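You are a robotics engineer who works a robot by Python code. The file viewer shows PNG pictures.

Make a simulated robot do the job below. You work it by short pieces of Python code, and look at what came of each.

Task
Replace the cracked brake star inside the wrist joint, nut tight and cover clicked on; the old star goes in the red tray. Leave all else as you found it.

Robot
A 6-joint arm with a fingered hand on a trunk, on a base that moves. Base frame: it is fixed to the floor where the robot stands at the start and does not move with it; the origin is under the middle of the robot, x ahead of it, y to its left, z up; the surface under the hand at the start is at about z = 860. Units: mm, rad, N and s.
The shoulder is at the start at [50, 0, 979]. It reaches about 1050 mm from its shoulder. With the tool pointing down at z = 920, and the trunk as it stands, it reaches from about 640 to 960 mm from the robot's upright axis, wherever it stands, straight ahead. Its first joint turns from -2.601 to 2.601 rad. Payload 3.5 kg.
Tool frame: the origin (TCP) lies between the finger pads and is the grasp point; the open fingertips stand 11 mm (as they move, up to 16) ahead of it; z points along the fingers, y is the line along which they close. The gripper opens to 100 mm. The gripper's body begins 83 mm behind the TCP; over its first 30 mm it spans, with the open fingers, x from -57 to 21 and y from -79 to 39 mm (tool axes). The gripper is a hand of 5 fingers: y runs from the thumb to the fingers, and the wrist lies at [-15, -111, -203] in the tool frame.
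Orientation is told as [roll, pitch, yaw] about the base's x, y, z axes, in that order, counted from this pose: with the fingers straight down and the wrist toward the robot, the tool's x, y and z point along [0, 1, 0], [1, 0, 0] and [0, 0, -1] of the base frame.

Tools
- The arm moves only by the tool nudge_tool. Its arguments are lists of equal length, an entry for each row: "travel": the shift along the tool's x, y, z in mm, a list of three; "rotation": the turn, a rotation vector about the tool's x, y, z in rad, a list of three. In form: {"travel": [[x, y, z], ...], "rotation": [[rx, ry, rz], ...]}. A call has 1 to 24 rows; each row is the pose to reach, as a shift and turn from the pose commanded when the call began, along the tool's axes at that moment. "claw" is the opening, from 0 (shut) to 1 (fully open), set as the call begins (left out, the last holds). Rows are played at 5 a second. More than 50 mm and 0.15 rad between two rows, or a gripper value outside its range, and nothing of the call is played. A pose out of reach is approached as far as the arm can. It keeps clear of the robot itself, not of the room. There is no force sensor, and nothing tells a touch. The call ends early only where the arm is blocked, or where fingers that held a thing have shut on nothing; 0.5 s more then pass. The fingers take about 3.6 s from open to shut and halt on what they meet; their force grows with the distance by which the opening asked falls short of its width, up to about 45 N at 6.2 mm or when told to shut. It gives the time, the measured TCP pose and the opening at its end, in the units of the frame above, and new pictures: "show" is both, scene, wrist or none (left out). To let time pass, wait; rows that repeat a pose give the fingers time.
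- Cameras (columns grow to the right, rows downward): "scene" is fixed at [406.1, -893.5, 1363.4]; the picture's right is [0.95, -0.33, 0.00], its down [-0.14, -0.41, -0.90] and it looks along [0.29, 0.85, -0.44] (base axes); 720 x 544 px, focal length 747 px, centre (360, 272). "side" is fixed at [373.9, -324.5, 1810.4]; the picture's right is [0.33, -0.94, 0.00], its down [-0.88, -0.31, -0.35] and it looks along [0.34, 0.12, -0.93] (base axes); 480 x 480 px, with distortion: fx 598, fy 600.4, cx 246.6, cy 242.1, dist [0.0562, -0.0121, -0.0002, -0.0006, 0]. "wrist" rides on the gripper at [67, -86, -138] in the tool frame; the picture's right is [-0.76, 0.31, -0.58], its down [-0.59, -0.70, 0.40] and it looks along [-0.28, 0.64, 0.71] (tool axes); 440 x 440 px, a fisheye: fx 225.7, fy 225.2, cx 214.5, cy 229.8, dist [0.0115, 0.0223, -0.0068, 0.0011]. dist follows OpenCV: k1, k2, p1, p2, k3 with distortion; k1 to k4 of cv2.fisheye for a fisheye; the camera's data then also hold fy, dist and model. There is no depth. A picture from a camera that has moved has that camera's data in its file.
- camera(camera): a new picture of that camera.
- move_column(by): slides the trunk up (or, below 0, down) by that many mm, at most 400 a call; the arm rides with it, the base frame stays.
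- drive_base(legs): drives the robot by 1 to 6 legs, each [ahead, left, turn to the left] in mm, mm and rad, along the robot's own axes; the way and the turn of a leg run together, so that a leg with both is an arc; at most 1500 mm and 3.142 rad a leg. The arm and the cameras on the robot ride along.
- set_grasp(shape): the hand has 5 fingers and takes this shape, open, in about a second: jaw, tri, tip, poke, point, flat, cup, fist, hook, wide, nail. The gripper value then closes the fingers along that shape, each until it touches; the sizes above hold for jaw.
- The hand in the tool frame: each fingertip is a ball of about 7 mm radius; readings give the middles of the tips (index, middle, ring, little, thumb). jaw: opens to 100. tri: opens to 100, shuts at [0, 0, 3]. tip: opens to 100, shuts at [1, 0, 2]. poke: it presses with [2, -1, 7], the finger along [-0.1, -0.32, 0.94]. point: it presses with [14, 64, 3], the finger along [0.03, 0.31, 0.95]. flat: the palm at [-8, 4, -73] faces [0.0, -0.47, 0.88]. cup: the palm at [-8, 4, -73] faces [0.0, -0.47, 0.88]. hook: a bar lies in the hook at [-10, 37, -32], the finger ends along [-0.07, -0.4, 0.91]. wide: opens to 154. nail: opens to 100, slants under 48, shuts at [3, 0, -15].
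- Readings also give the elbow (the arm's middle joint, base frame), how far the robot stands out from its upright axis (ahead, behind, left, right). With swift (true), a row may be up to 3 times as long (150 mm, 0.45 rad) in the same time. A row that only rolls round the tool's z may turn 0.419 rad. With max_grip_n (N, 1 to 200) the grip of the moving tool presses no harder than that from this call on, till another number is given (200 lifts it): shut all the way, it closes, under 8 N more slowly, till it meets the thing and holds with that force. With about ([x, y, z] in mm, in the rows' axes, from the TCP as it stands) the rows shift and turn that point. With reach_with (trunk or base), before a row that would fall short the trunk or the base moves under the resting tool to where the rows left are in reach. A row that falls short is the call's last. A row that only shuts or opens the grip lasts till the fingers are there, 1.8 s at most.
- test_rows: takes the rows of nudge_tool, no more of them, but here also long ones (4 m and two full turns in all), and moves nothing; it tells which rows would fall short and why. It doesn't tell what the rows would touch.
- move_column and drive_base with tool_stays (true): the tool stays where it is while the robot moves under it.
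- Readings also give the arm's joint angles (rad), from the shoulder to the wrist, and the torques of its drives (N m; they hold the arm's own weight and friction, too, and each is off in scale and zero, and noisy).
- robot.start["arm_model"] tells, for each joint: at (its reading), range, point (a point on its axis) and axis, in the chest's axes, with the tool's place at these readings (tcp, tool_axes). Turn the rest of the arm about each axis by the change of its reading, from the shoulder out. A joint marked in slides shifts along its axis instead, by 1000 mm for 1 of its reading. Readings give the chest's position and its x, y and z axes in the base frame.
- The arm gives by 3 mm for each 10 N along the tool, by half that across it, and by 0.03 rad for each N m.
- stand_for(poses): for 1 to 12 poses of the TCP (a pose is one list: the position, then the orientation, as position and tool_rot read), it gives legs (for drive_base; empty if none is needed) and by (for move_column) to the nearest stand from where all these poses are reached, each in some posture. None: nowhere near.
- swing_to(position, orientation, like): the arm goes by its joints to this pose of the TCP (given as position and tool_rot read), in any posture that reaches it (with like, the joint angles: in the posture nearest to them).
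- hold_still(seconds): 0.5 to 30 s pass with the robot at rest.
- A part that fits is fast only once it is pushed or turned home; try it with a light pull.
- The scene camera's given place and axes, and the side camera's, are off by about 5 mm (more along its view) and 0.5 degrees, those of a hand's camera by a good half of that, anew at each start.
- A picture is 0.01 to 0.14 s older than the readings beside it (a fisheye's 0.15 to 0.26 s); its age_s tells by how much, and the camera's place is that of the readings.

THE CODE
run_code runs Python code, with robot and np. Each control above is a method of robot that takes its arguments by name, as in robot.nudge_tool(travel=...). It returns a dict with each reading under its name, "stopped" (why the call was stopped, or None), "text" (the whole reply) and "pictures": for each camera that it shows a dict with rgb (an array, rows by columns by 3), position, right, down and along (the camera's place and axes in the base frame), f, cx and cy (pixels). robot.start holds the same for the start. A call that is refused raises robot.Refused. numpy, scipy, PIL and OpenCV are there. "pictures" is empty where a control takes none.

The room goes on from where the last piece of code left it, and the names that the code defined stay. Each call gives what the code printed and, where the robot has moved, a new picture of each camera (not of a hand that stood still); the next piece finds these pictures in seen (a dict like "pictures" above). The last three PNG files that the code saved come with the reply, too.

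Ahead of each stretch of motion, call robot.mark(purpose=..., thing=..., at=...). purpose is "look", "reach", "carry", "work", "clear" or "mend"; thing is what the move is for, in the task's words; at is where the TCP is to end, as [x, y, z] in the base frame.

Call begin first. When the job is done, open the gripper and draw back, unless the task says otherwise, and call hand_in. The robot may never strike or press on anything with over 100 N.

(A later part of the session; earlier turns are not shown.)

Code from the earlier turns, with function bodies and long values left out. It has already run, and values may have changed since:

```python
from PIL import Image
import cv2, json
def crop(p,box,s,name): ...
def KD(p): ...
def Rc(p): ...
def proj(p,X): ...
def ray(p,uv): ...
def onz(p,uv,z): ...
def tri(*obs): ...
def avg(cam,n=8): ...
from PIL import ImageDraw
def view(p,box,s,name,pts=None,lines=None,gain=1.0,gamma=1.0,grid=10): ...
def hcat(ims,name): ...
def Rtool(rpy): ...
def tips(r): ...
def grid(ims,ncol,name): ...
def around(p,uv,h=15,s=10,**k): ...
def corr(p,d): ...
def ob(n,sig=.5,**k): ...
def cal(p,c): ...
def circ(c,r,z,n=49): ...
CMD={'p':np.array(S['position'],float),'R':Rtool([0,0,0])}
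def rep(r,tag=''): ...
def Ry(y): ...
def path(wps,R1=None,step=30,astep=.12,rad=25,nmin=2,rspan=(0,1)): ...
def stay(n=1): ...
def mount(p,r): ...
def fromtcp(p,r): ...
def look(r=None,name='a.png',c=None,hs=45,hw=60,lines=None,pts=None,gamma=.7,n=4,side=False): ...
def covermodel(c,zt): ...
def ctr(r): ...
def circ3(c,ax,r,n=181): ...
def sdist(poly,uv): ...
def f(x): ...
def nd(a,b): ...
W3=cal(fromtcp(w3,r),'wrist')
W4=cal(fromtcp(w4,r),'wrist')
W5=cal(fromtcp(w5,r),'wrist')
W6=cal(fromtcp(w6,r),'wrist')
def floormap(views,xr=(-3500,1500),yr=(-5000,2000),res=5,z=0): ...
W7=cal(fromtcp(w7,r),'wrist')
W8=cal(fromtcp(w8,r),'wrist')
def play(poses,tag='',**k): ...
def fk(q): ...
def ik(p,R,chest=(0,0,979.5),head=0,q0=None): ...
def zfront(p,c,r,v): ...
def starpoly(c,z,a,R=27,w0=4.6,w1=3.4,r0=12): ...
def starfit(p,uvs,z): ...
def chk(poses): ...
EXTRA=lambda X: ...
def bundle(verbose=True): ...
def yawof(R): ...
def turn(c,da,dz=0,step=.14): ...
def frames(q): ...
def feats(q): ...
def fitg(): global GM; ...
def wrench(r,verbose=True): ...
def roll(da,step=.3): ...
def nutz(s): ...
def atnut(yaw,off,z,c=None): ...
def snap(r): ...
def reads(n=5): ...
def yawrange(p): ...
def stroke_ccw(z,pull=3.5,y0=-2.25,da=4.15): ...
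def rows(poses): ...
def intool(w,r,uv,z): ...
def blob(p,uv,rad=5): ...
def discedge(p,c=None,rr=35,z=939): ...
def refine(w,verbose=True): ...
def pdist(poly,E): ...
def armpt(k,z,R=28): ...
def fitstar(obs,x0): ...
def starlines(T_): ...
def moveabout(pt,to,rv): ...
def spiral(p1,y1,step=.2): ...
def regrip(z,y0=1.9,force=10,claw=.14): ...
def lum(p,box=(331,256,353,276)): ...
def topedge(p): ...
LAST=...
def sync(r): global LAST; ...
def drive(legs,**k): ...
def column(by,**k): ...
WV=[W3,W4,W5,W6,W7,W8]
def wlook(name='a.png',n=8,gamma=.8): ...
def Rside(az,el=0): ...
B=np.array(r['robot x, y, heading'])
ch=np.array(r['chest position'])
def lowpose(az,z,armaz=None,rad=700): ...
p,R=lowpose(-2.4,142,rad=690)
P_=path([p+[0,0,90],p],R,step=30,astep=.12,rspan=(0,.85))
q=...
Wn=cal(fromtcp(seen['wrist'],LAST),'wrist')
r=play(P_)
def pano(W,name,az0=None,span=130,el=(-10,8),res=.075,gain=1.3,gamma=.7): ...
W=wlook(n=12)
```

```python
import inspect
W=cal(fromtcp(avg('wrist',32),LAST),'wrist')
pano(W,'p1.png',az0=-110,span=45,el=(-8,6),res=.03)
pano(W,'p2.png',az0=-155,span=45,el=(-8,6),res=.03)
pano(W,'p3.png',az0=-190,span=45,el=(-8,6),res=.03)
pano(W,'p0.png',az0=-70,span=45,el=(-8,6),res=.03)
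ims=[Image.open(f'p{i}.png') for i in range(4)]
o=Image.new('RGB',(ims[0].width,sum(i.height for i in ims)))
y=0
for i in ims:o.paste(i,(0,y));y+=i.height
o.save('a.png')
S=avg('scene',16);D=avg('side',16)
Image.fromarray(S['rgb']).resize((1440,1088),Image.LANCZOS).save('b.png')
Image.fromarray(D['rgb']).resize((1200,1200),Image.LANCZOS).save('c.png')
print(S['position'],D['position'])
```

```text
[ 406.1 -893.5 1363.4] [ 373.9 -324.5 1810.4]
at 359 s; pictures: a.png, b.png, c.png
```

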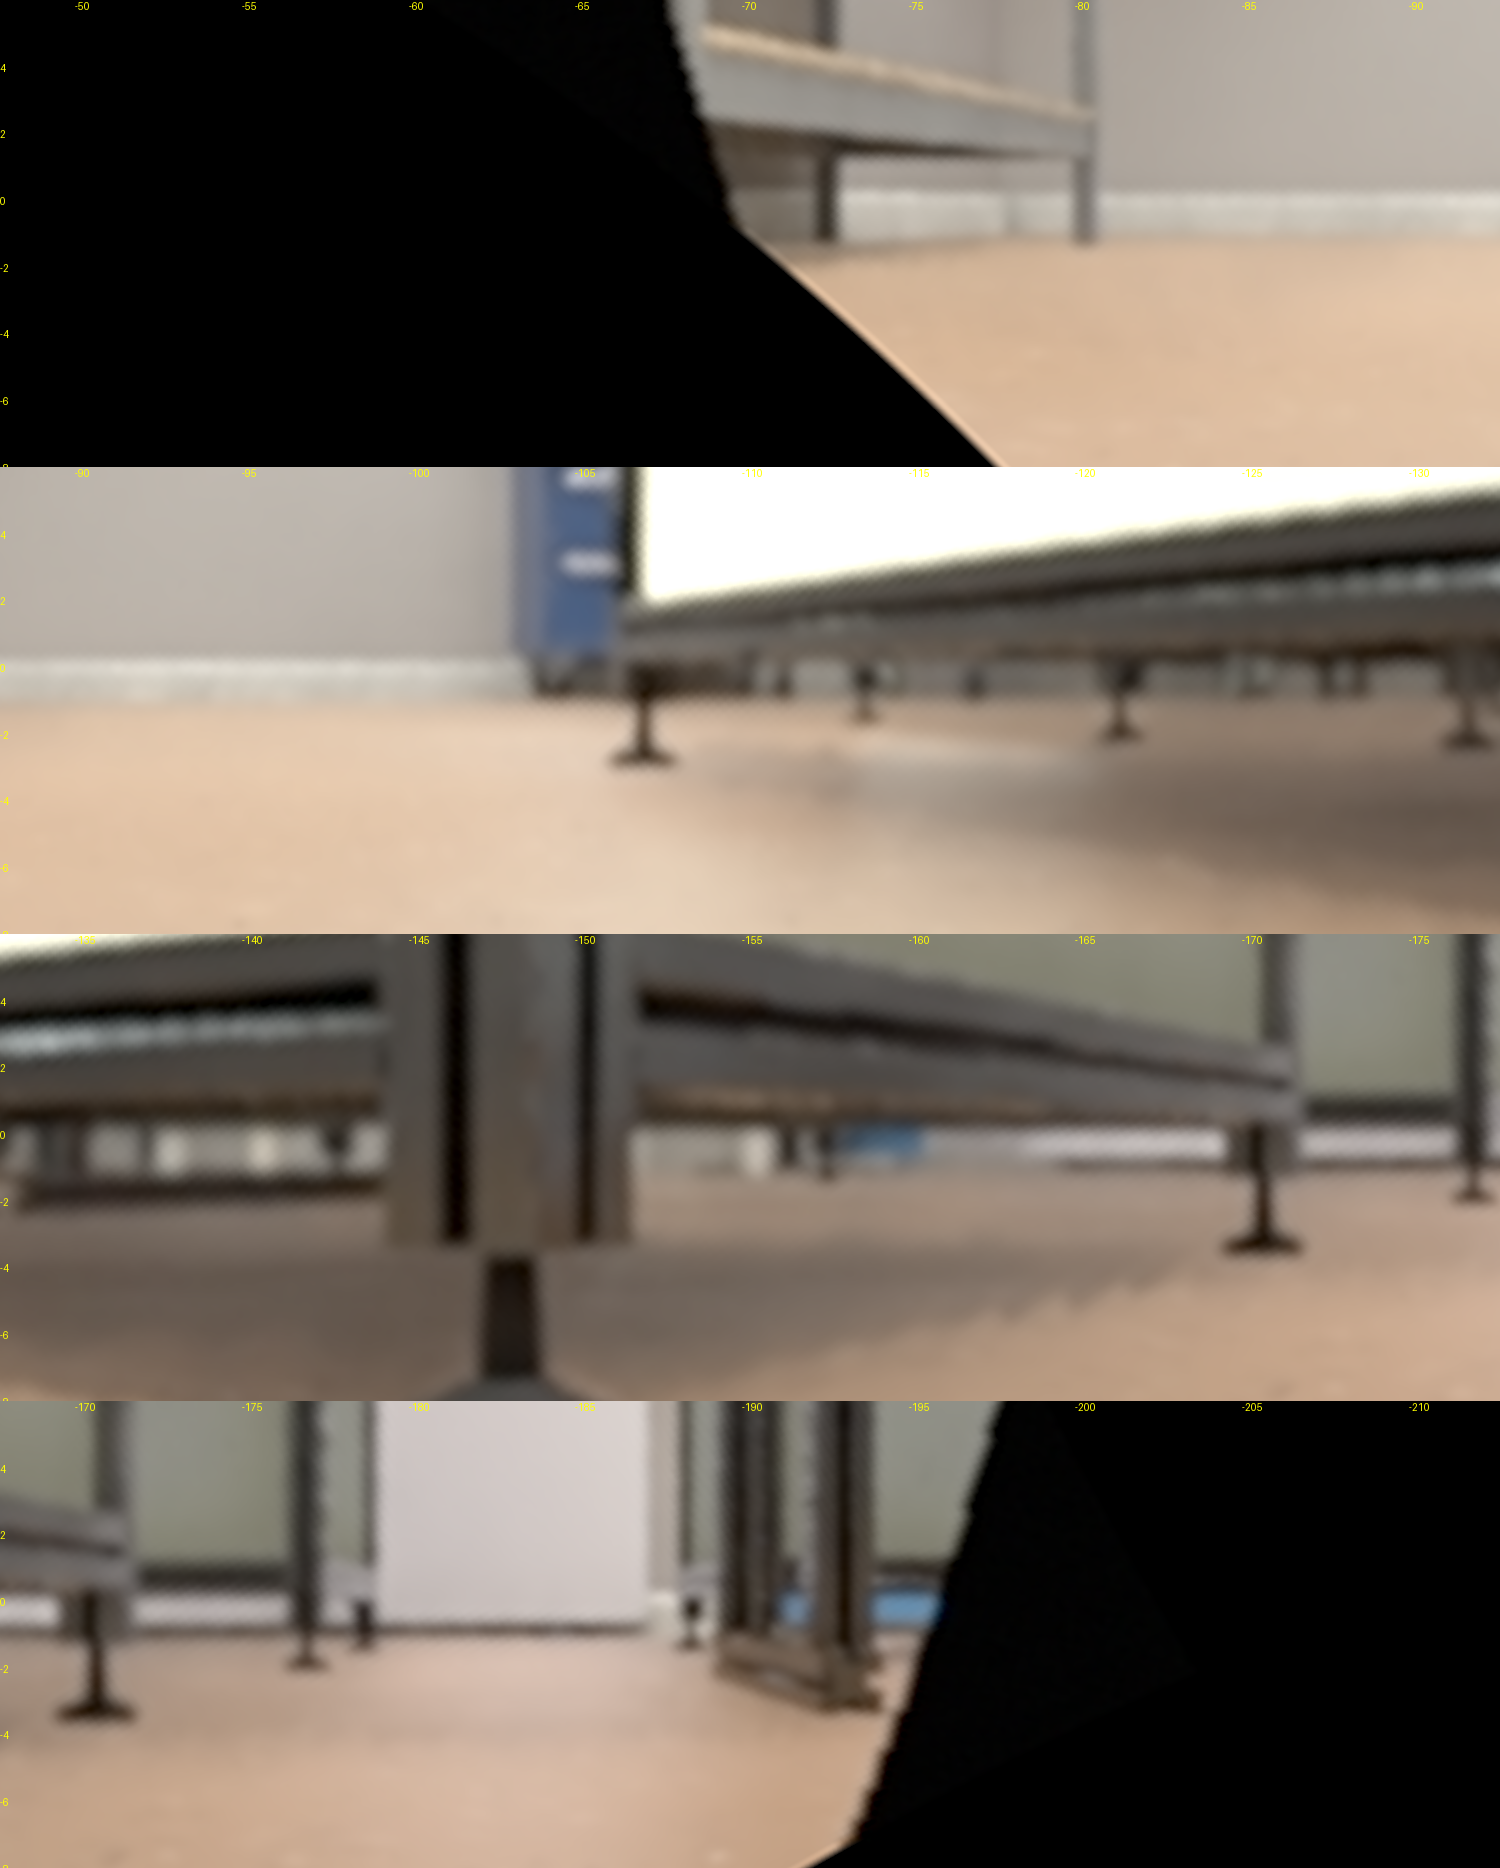

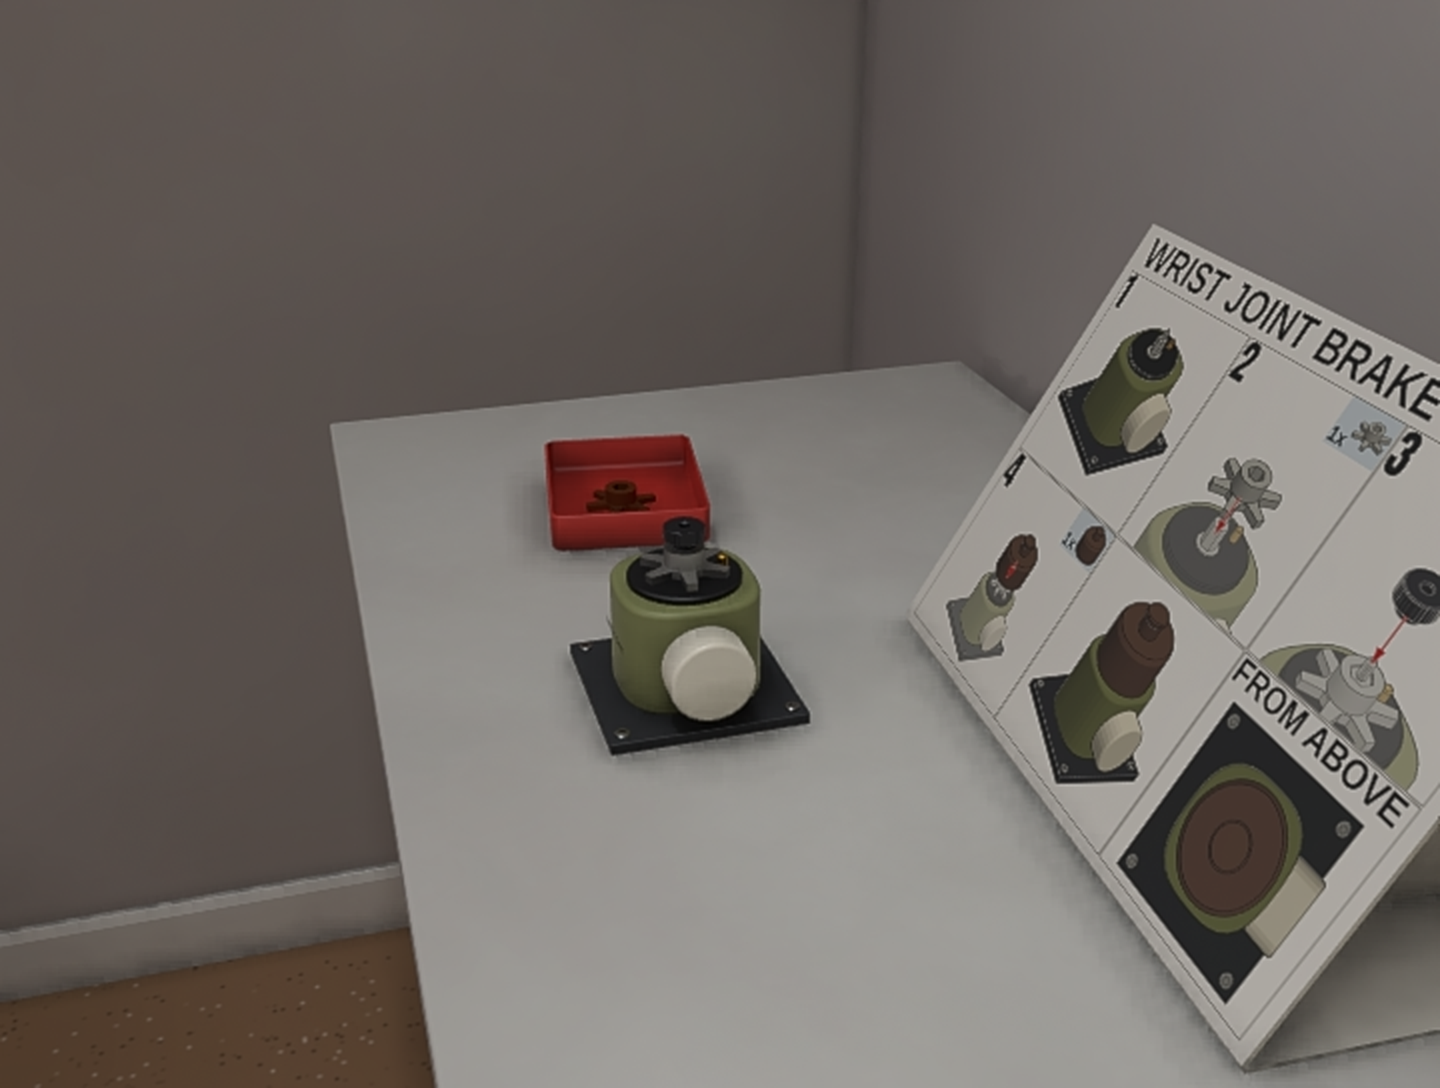

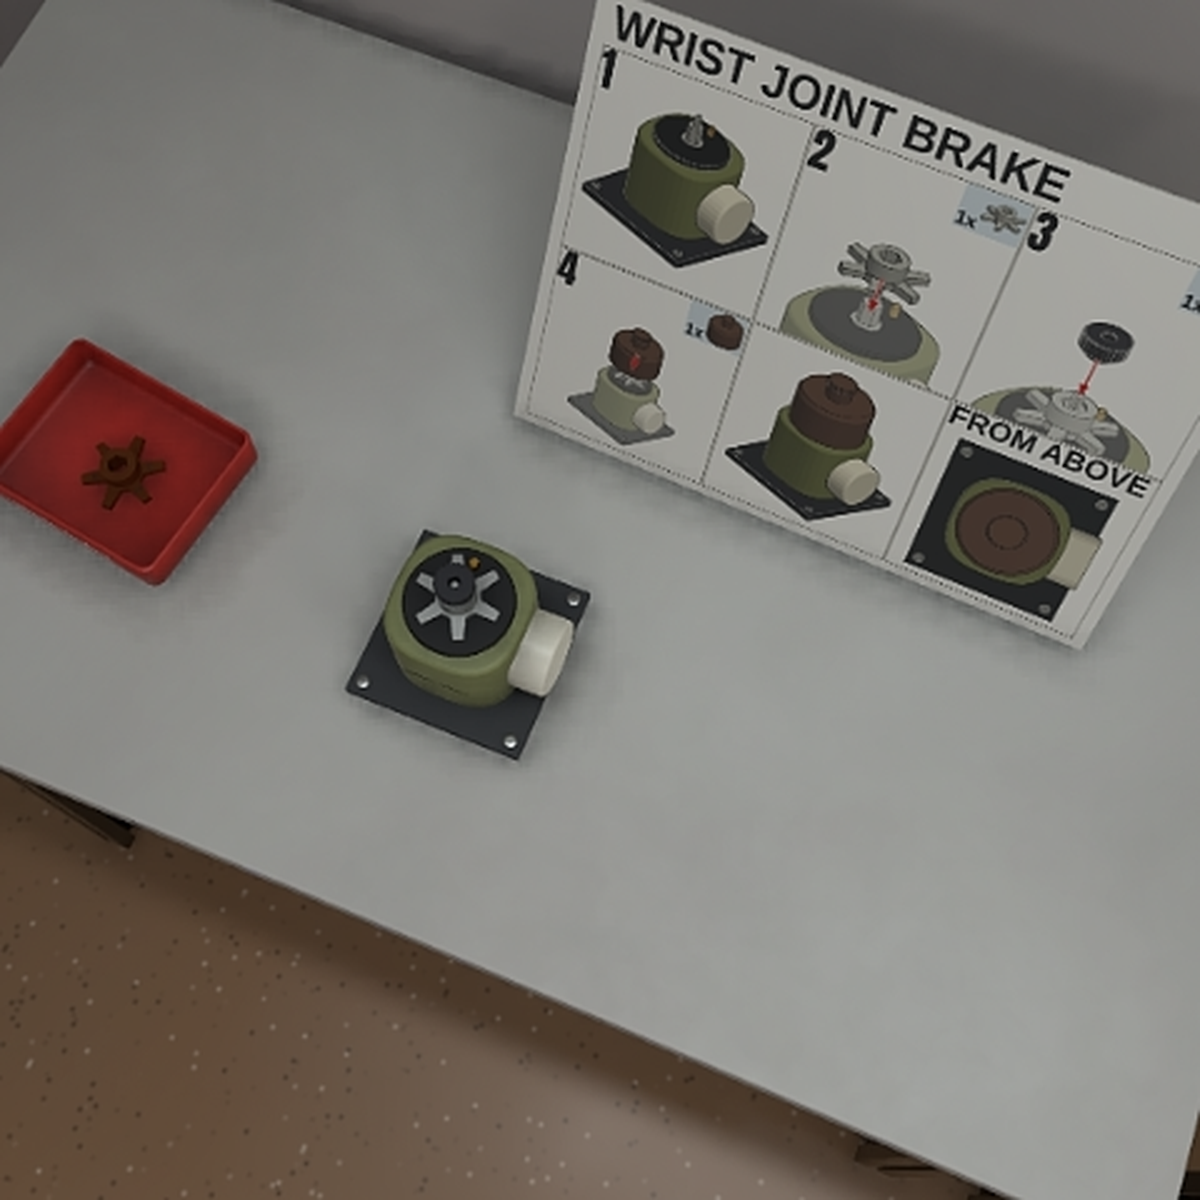

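```python
def big(W,g=.7,s=880):
    a=(np.clip(W['flt']/255,0,1)**g*255).astype(np.uint8) if 'flt' in W else W['rgb']
    return Image.fromarray(a).resize((s,s),Image.LANCZOS)
o=Image.new('RGB',(1760,1760))
for k,i in enumerate([0,1,2,3]):o.paste(big(WV[i]),((k%2)*880,(k//2)*880))
o.save('a.png')
o=Image.new('RGB',(1760,1760))
for k,i in enumerate([4,5,6,7]):o.paste(big(WV[i]),((k%2)*880,(k//2)*880))
o.save('b.png')
floormap(WV[:7]).save('c.png')
```

```text
at 359 s; pictures: a.png, b.png, c.png
```

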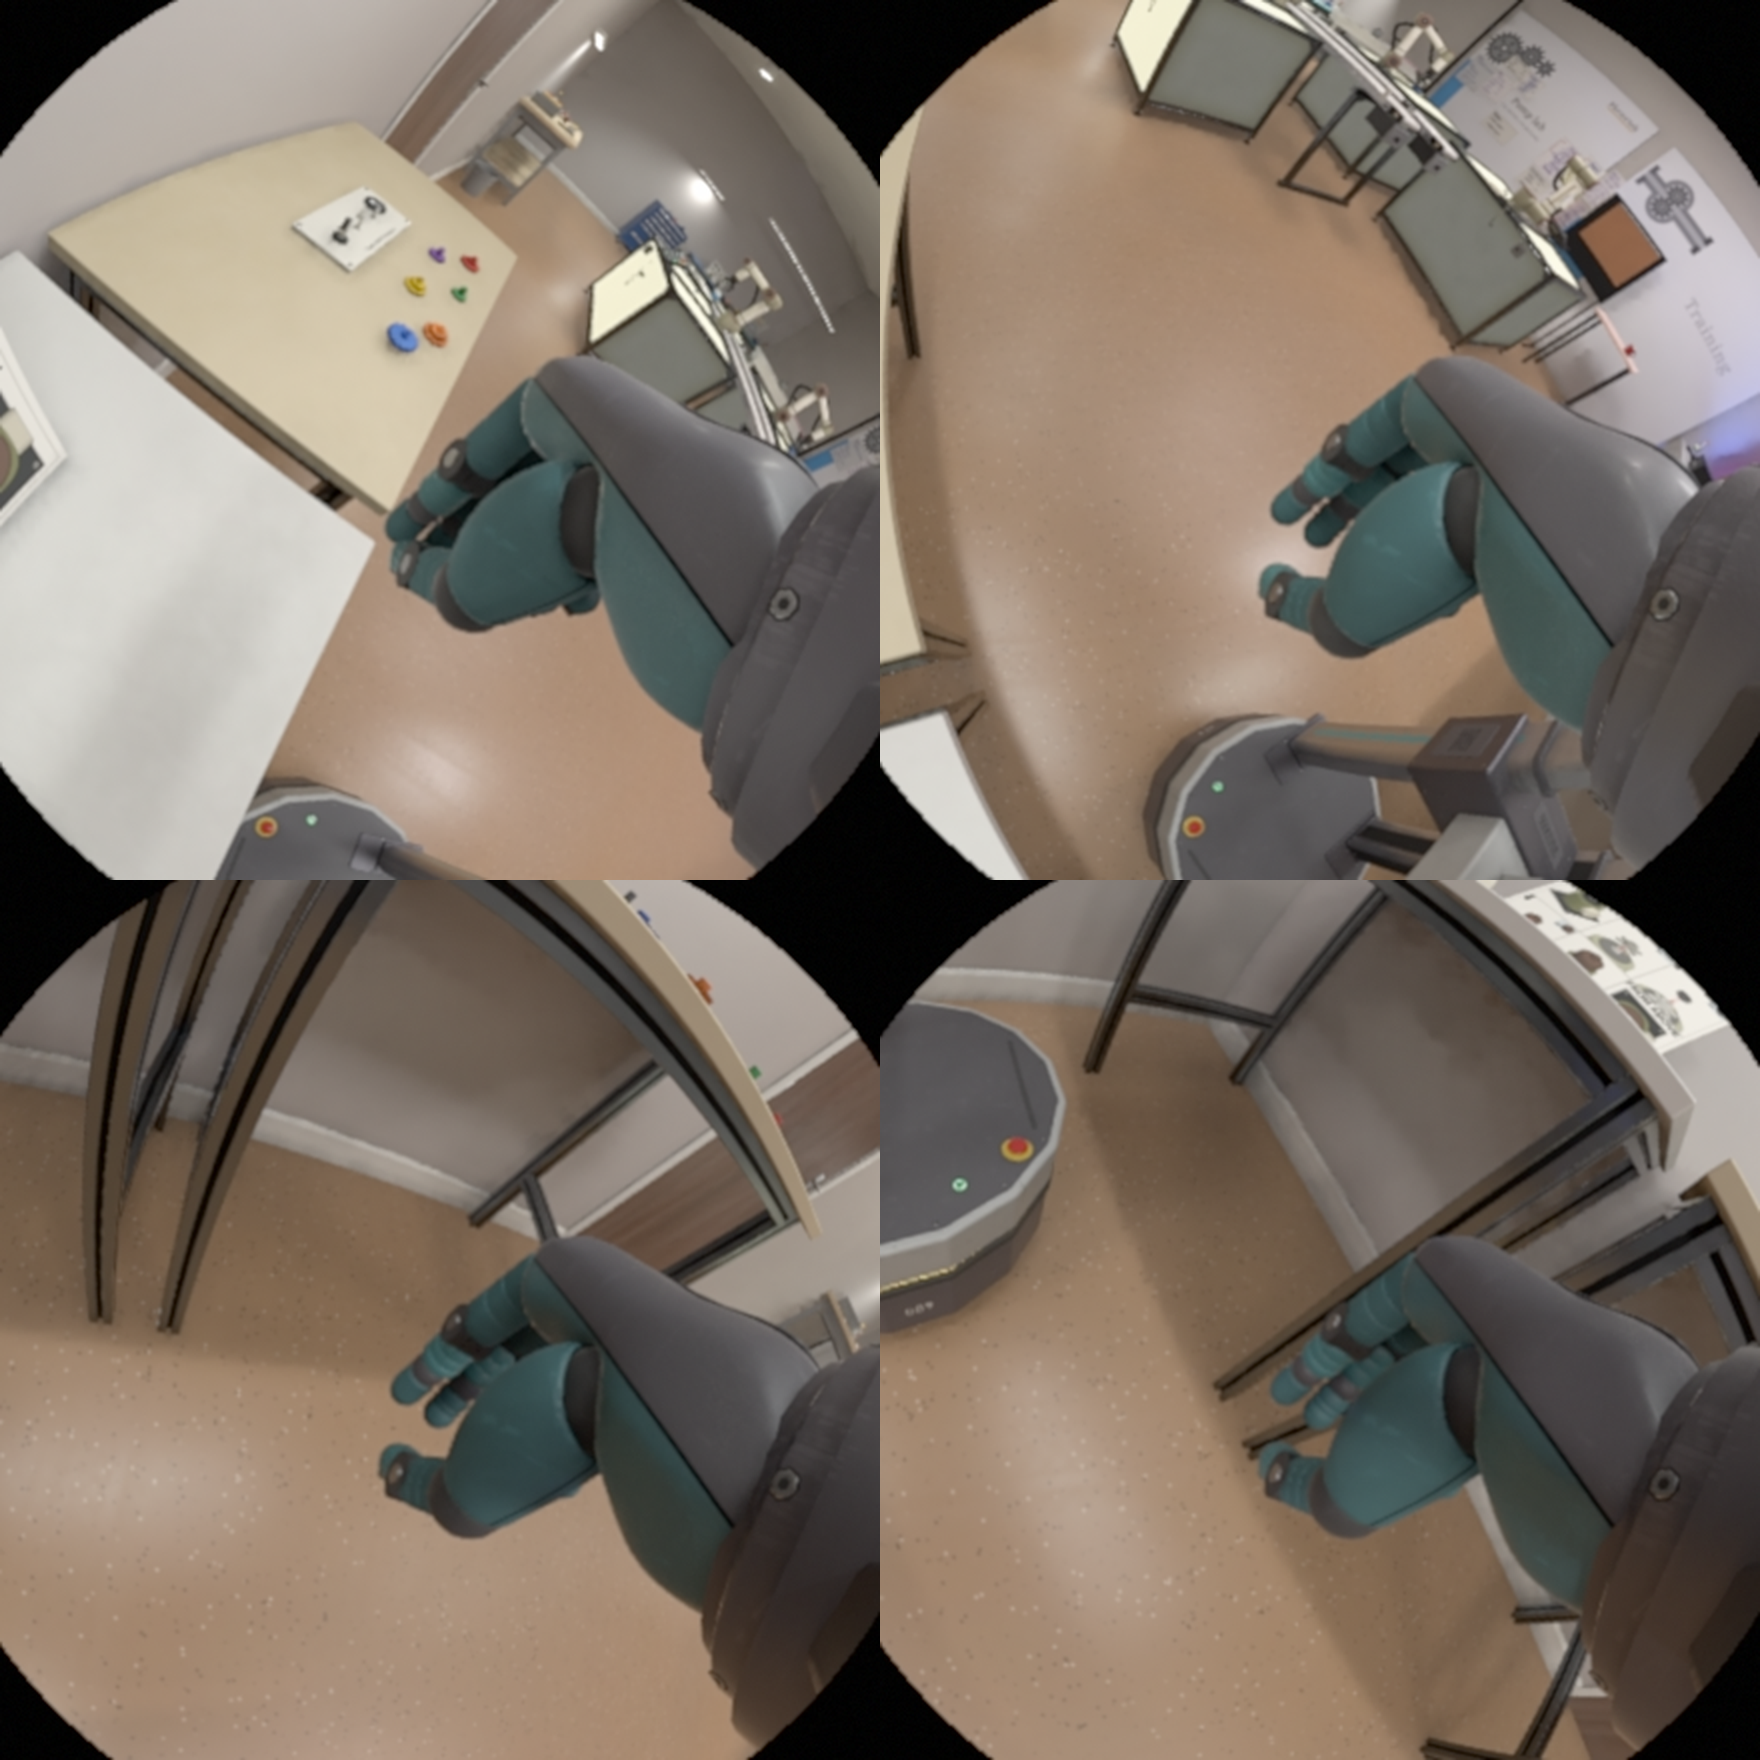

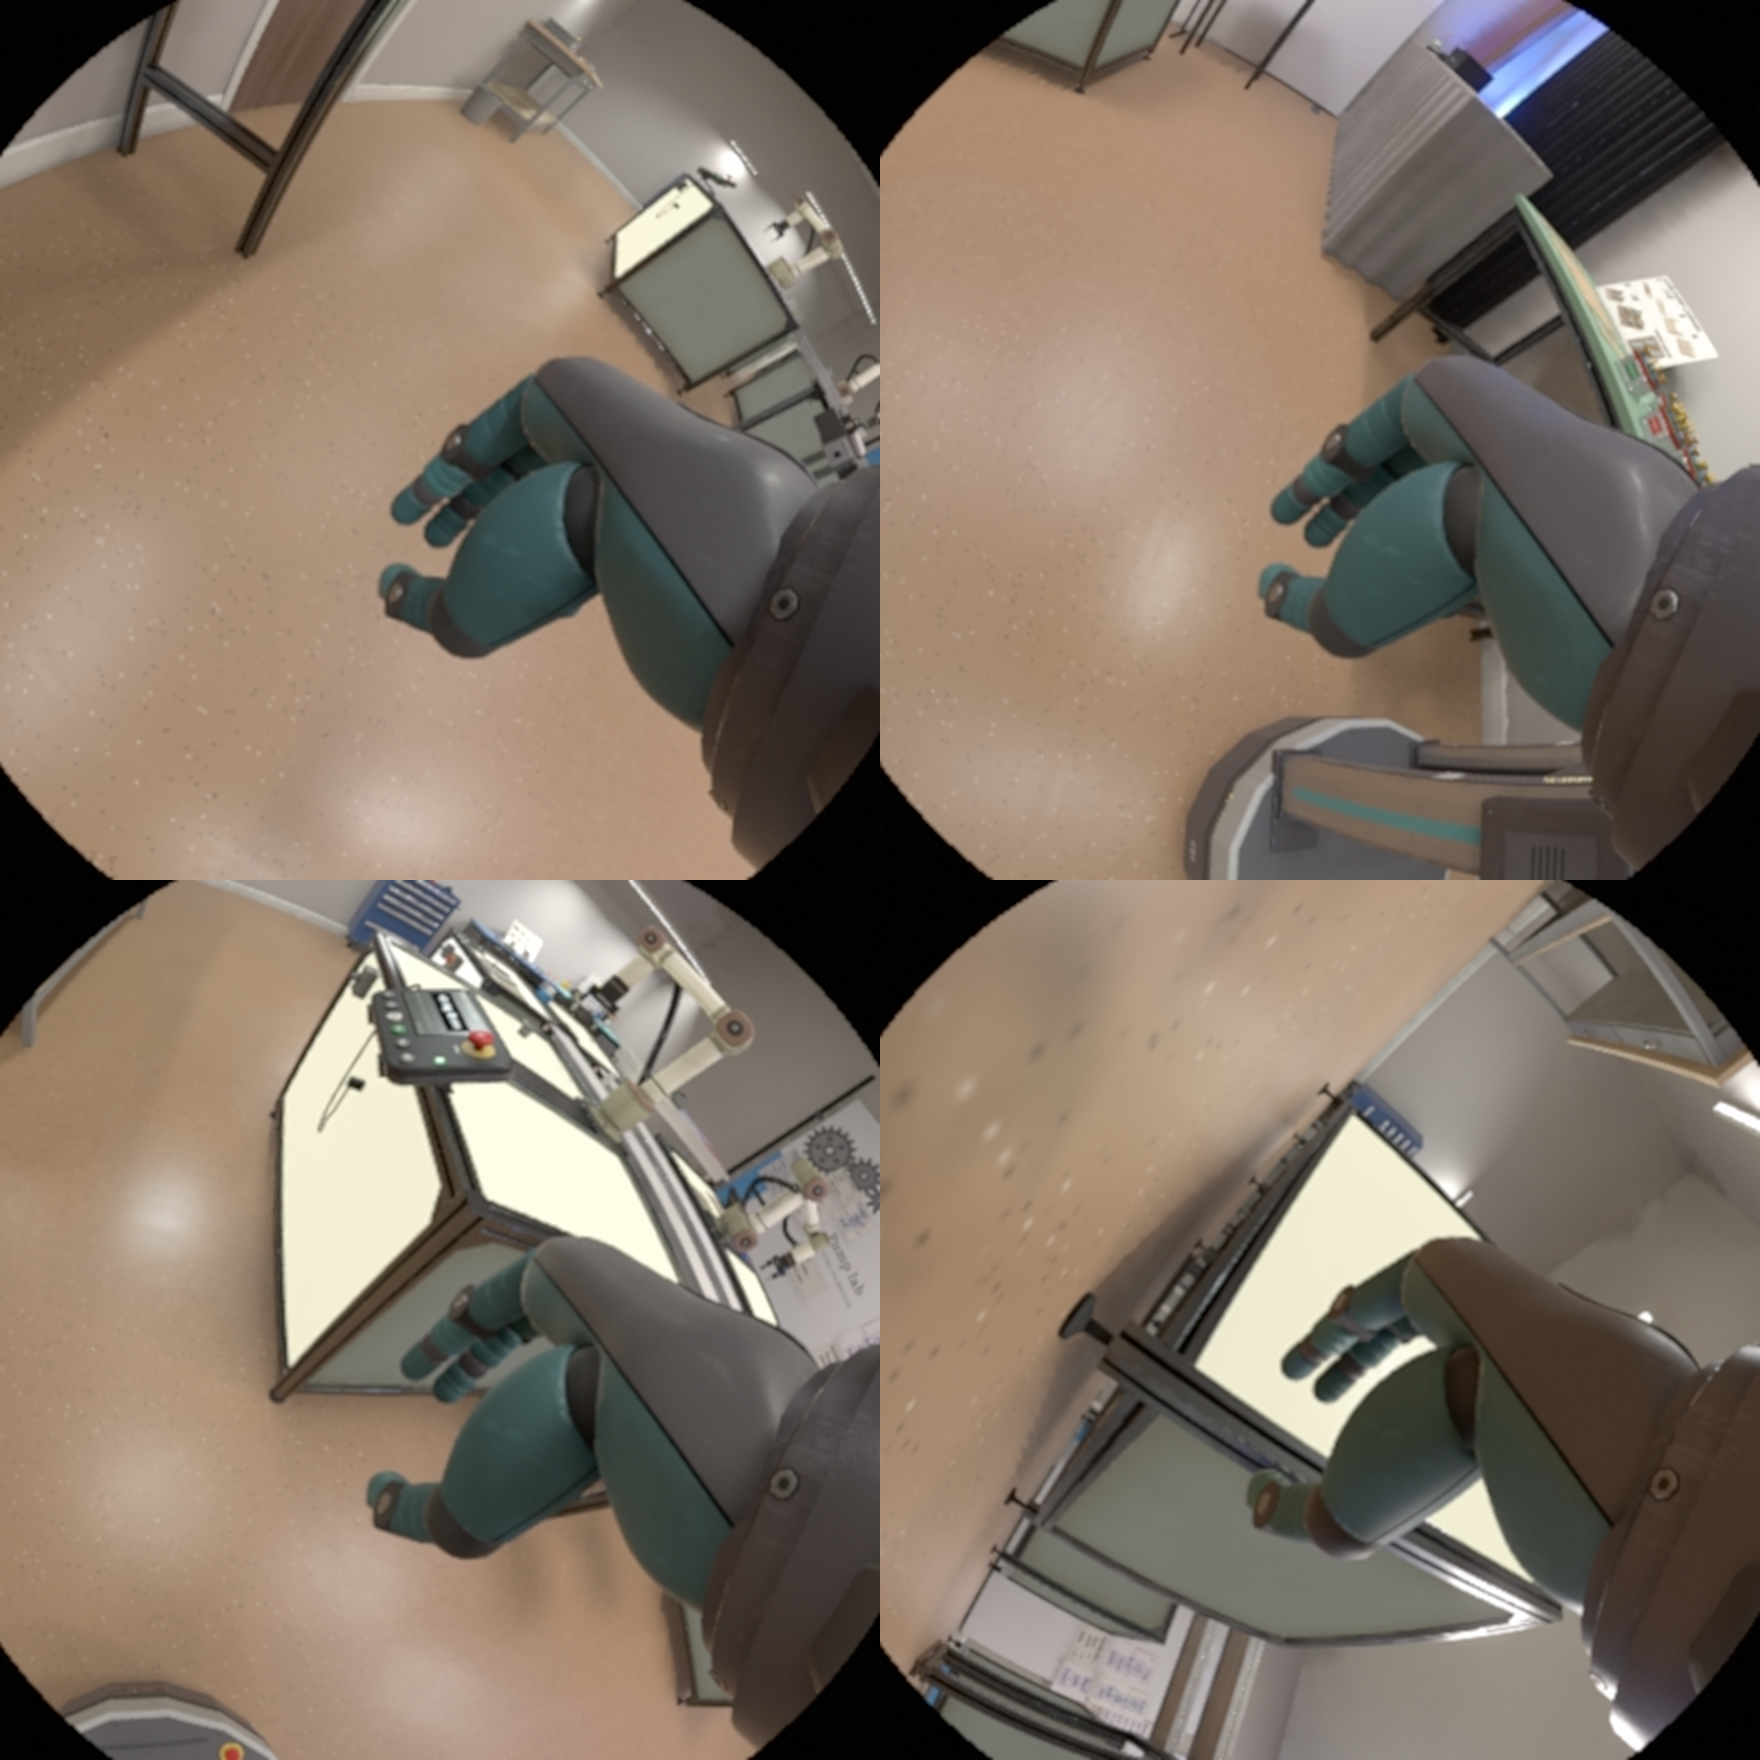

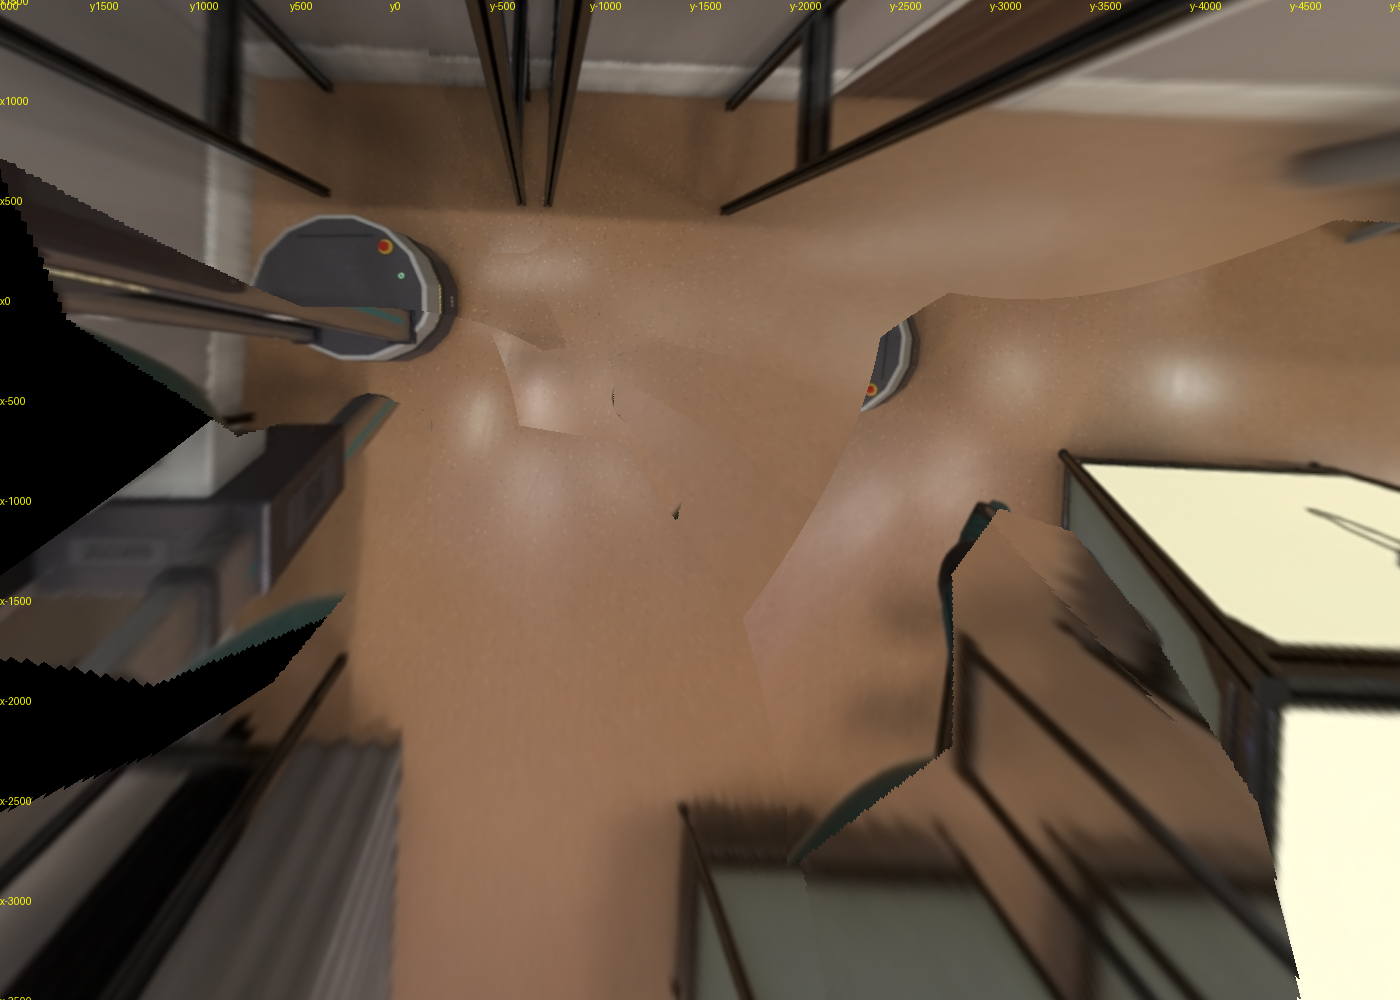

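```python
W=WV[5]
def crop(W,box,s,g=.6,gain=1.5):
    a=(np.clip(W['flt']/255*gain,0,1)**g*255).astype(np.uint8)
    return Image.fromarray(a).crop(box).resize(((box[2]-box[0])*s,(box[3]-box[1])*s),Image.BICUBIC)
a=crop(W,(240,130,320,210),10);b=crop(W,(260,280,340,360),10)
o=Image.new('RGB',(1600,800));o.paste(a,(0,0));o.paste(b,(800,0));o.save('a.png')
print(onz(W,(280,168),0),onz(W,(280,168),30),onz(W,(298,317),0))
```

```text
[-2148.22    807.339     0.   ] [-2093.755   762.556    30.   ] [-586.912  774.91    -0.   ]
at 359 s; pictures: a.png
```

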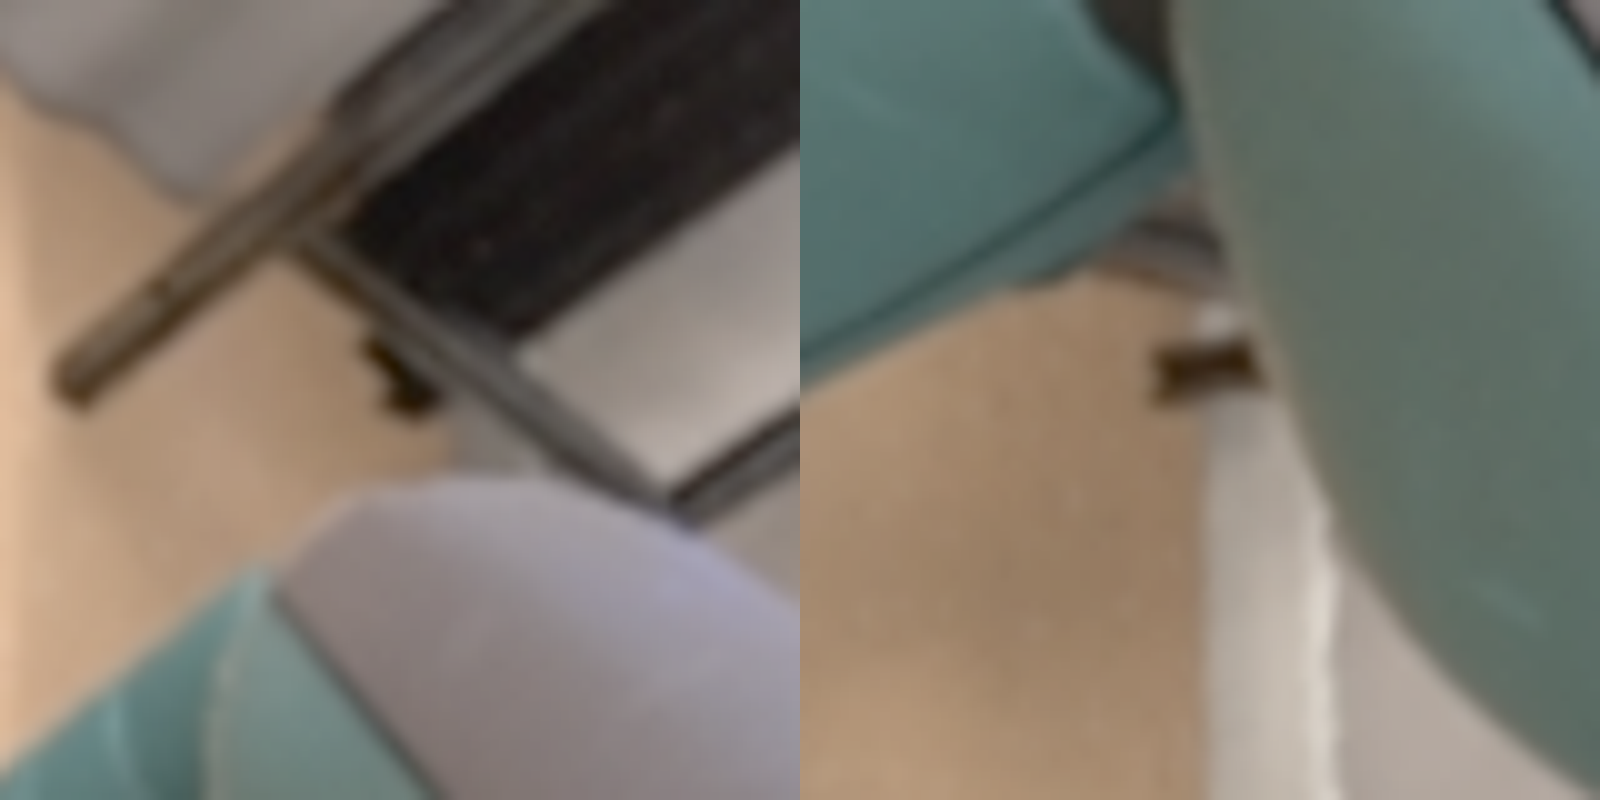

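```python
B=np.array(LAST['robot x, y, heading']);a=-1.85
p=np.array(LAST['position'],float);d=p[:2]-B[:2];c,s=np.cos(a),np.sin(a)
at=[B[0]+c*d[0]-s*d[1],B[1]+s*d[0]+c*d[1],p[2]]
robot.mark(purpose='mend',thing='cover',at=[float(v) for v in at])
r=drive([[0,0,a]])
def pans(W,name,azs,span=45,el=(-8,6),res=.03):
    ims=[]
    for az in azs:
        pano(W,'/tmp/_p.jpg',az0=az,span=span,el=el,res=res);ims.append(Image.open('/tmp/_p.jpg').copy())
    o=Image.new('RGB',(ims[0].width,sum(i.height for i in ims)));y=0
    for i in ims:o.paste(i,(0,y));y+=i.height
    o.save(name)
W=wlook('a.png',24)
az=np.degrees(np.arctan2(W['along'][1],W['along'][0]));print(az,W['position'])
pans(W,'b.png',[az+43,az,az-43])
```

```text
t 364.0 stop None pos [-999.9, -1818.1, 140.6] err [0. 0. 0.] rot [-1.572, 0.001, 2.988] w 41.0
   tips [[8.9, 27.1, 4.4], [-9.2, 27.8, 4.4], [-24.0, -15.8, -41.4], [-33.3, -16.3, -48.7], [-0.3, -27.9, 2.4]]
   q [0.003, 1.07, 0.0, 0.302, -2.077, -0.845, 0.696] tau [-0.92, 18.11, -0.21, -12.25, -0.68, -0.91, -0.11] chest [-232.8, -2299.6, 530.1]
   base [-230.3, -2302.2, 2.778] [941.0, 322.0, 310.0, 310.0]
123.21006133591798 [ -936.151 -1968.683    75.856]
at 364 s; pictures: scene, wrist, side, a.png, b.png
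```

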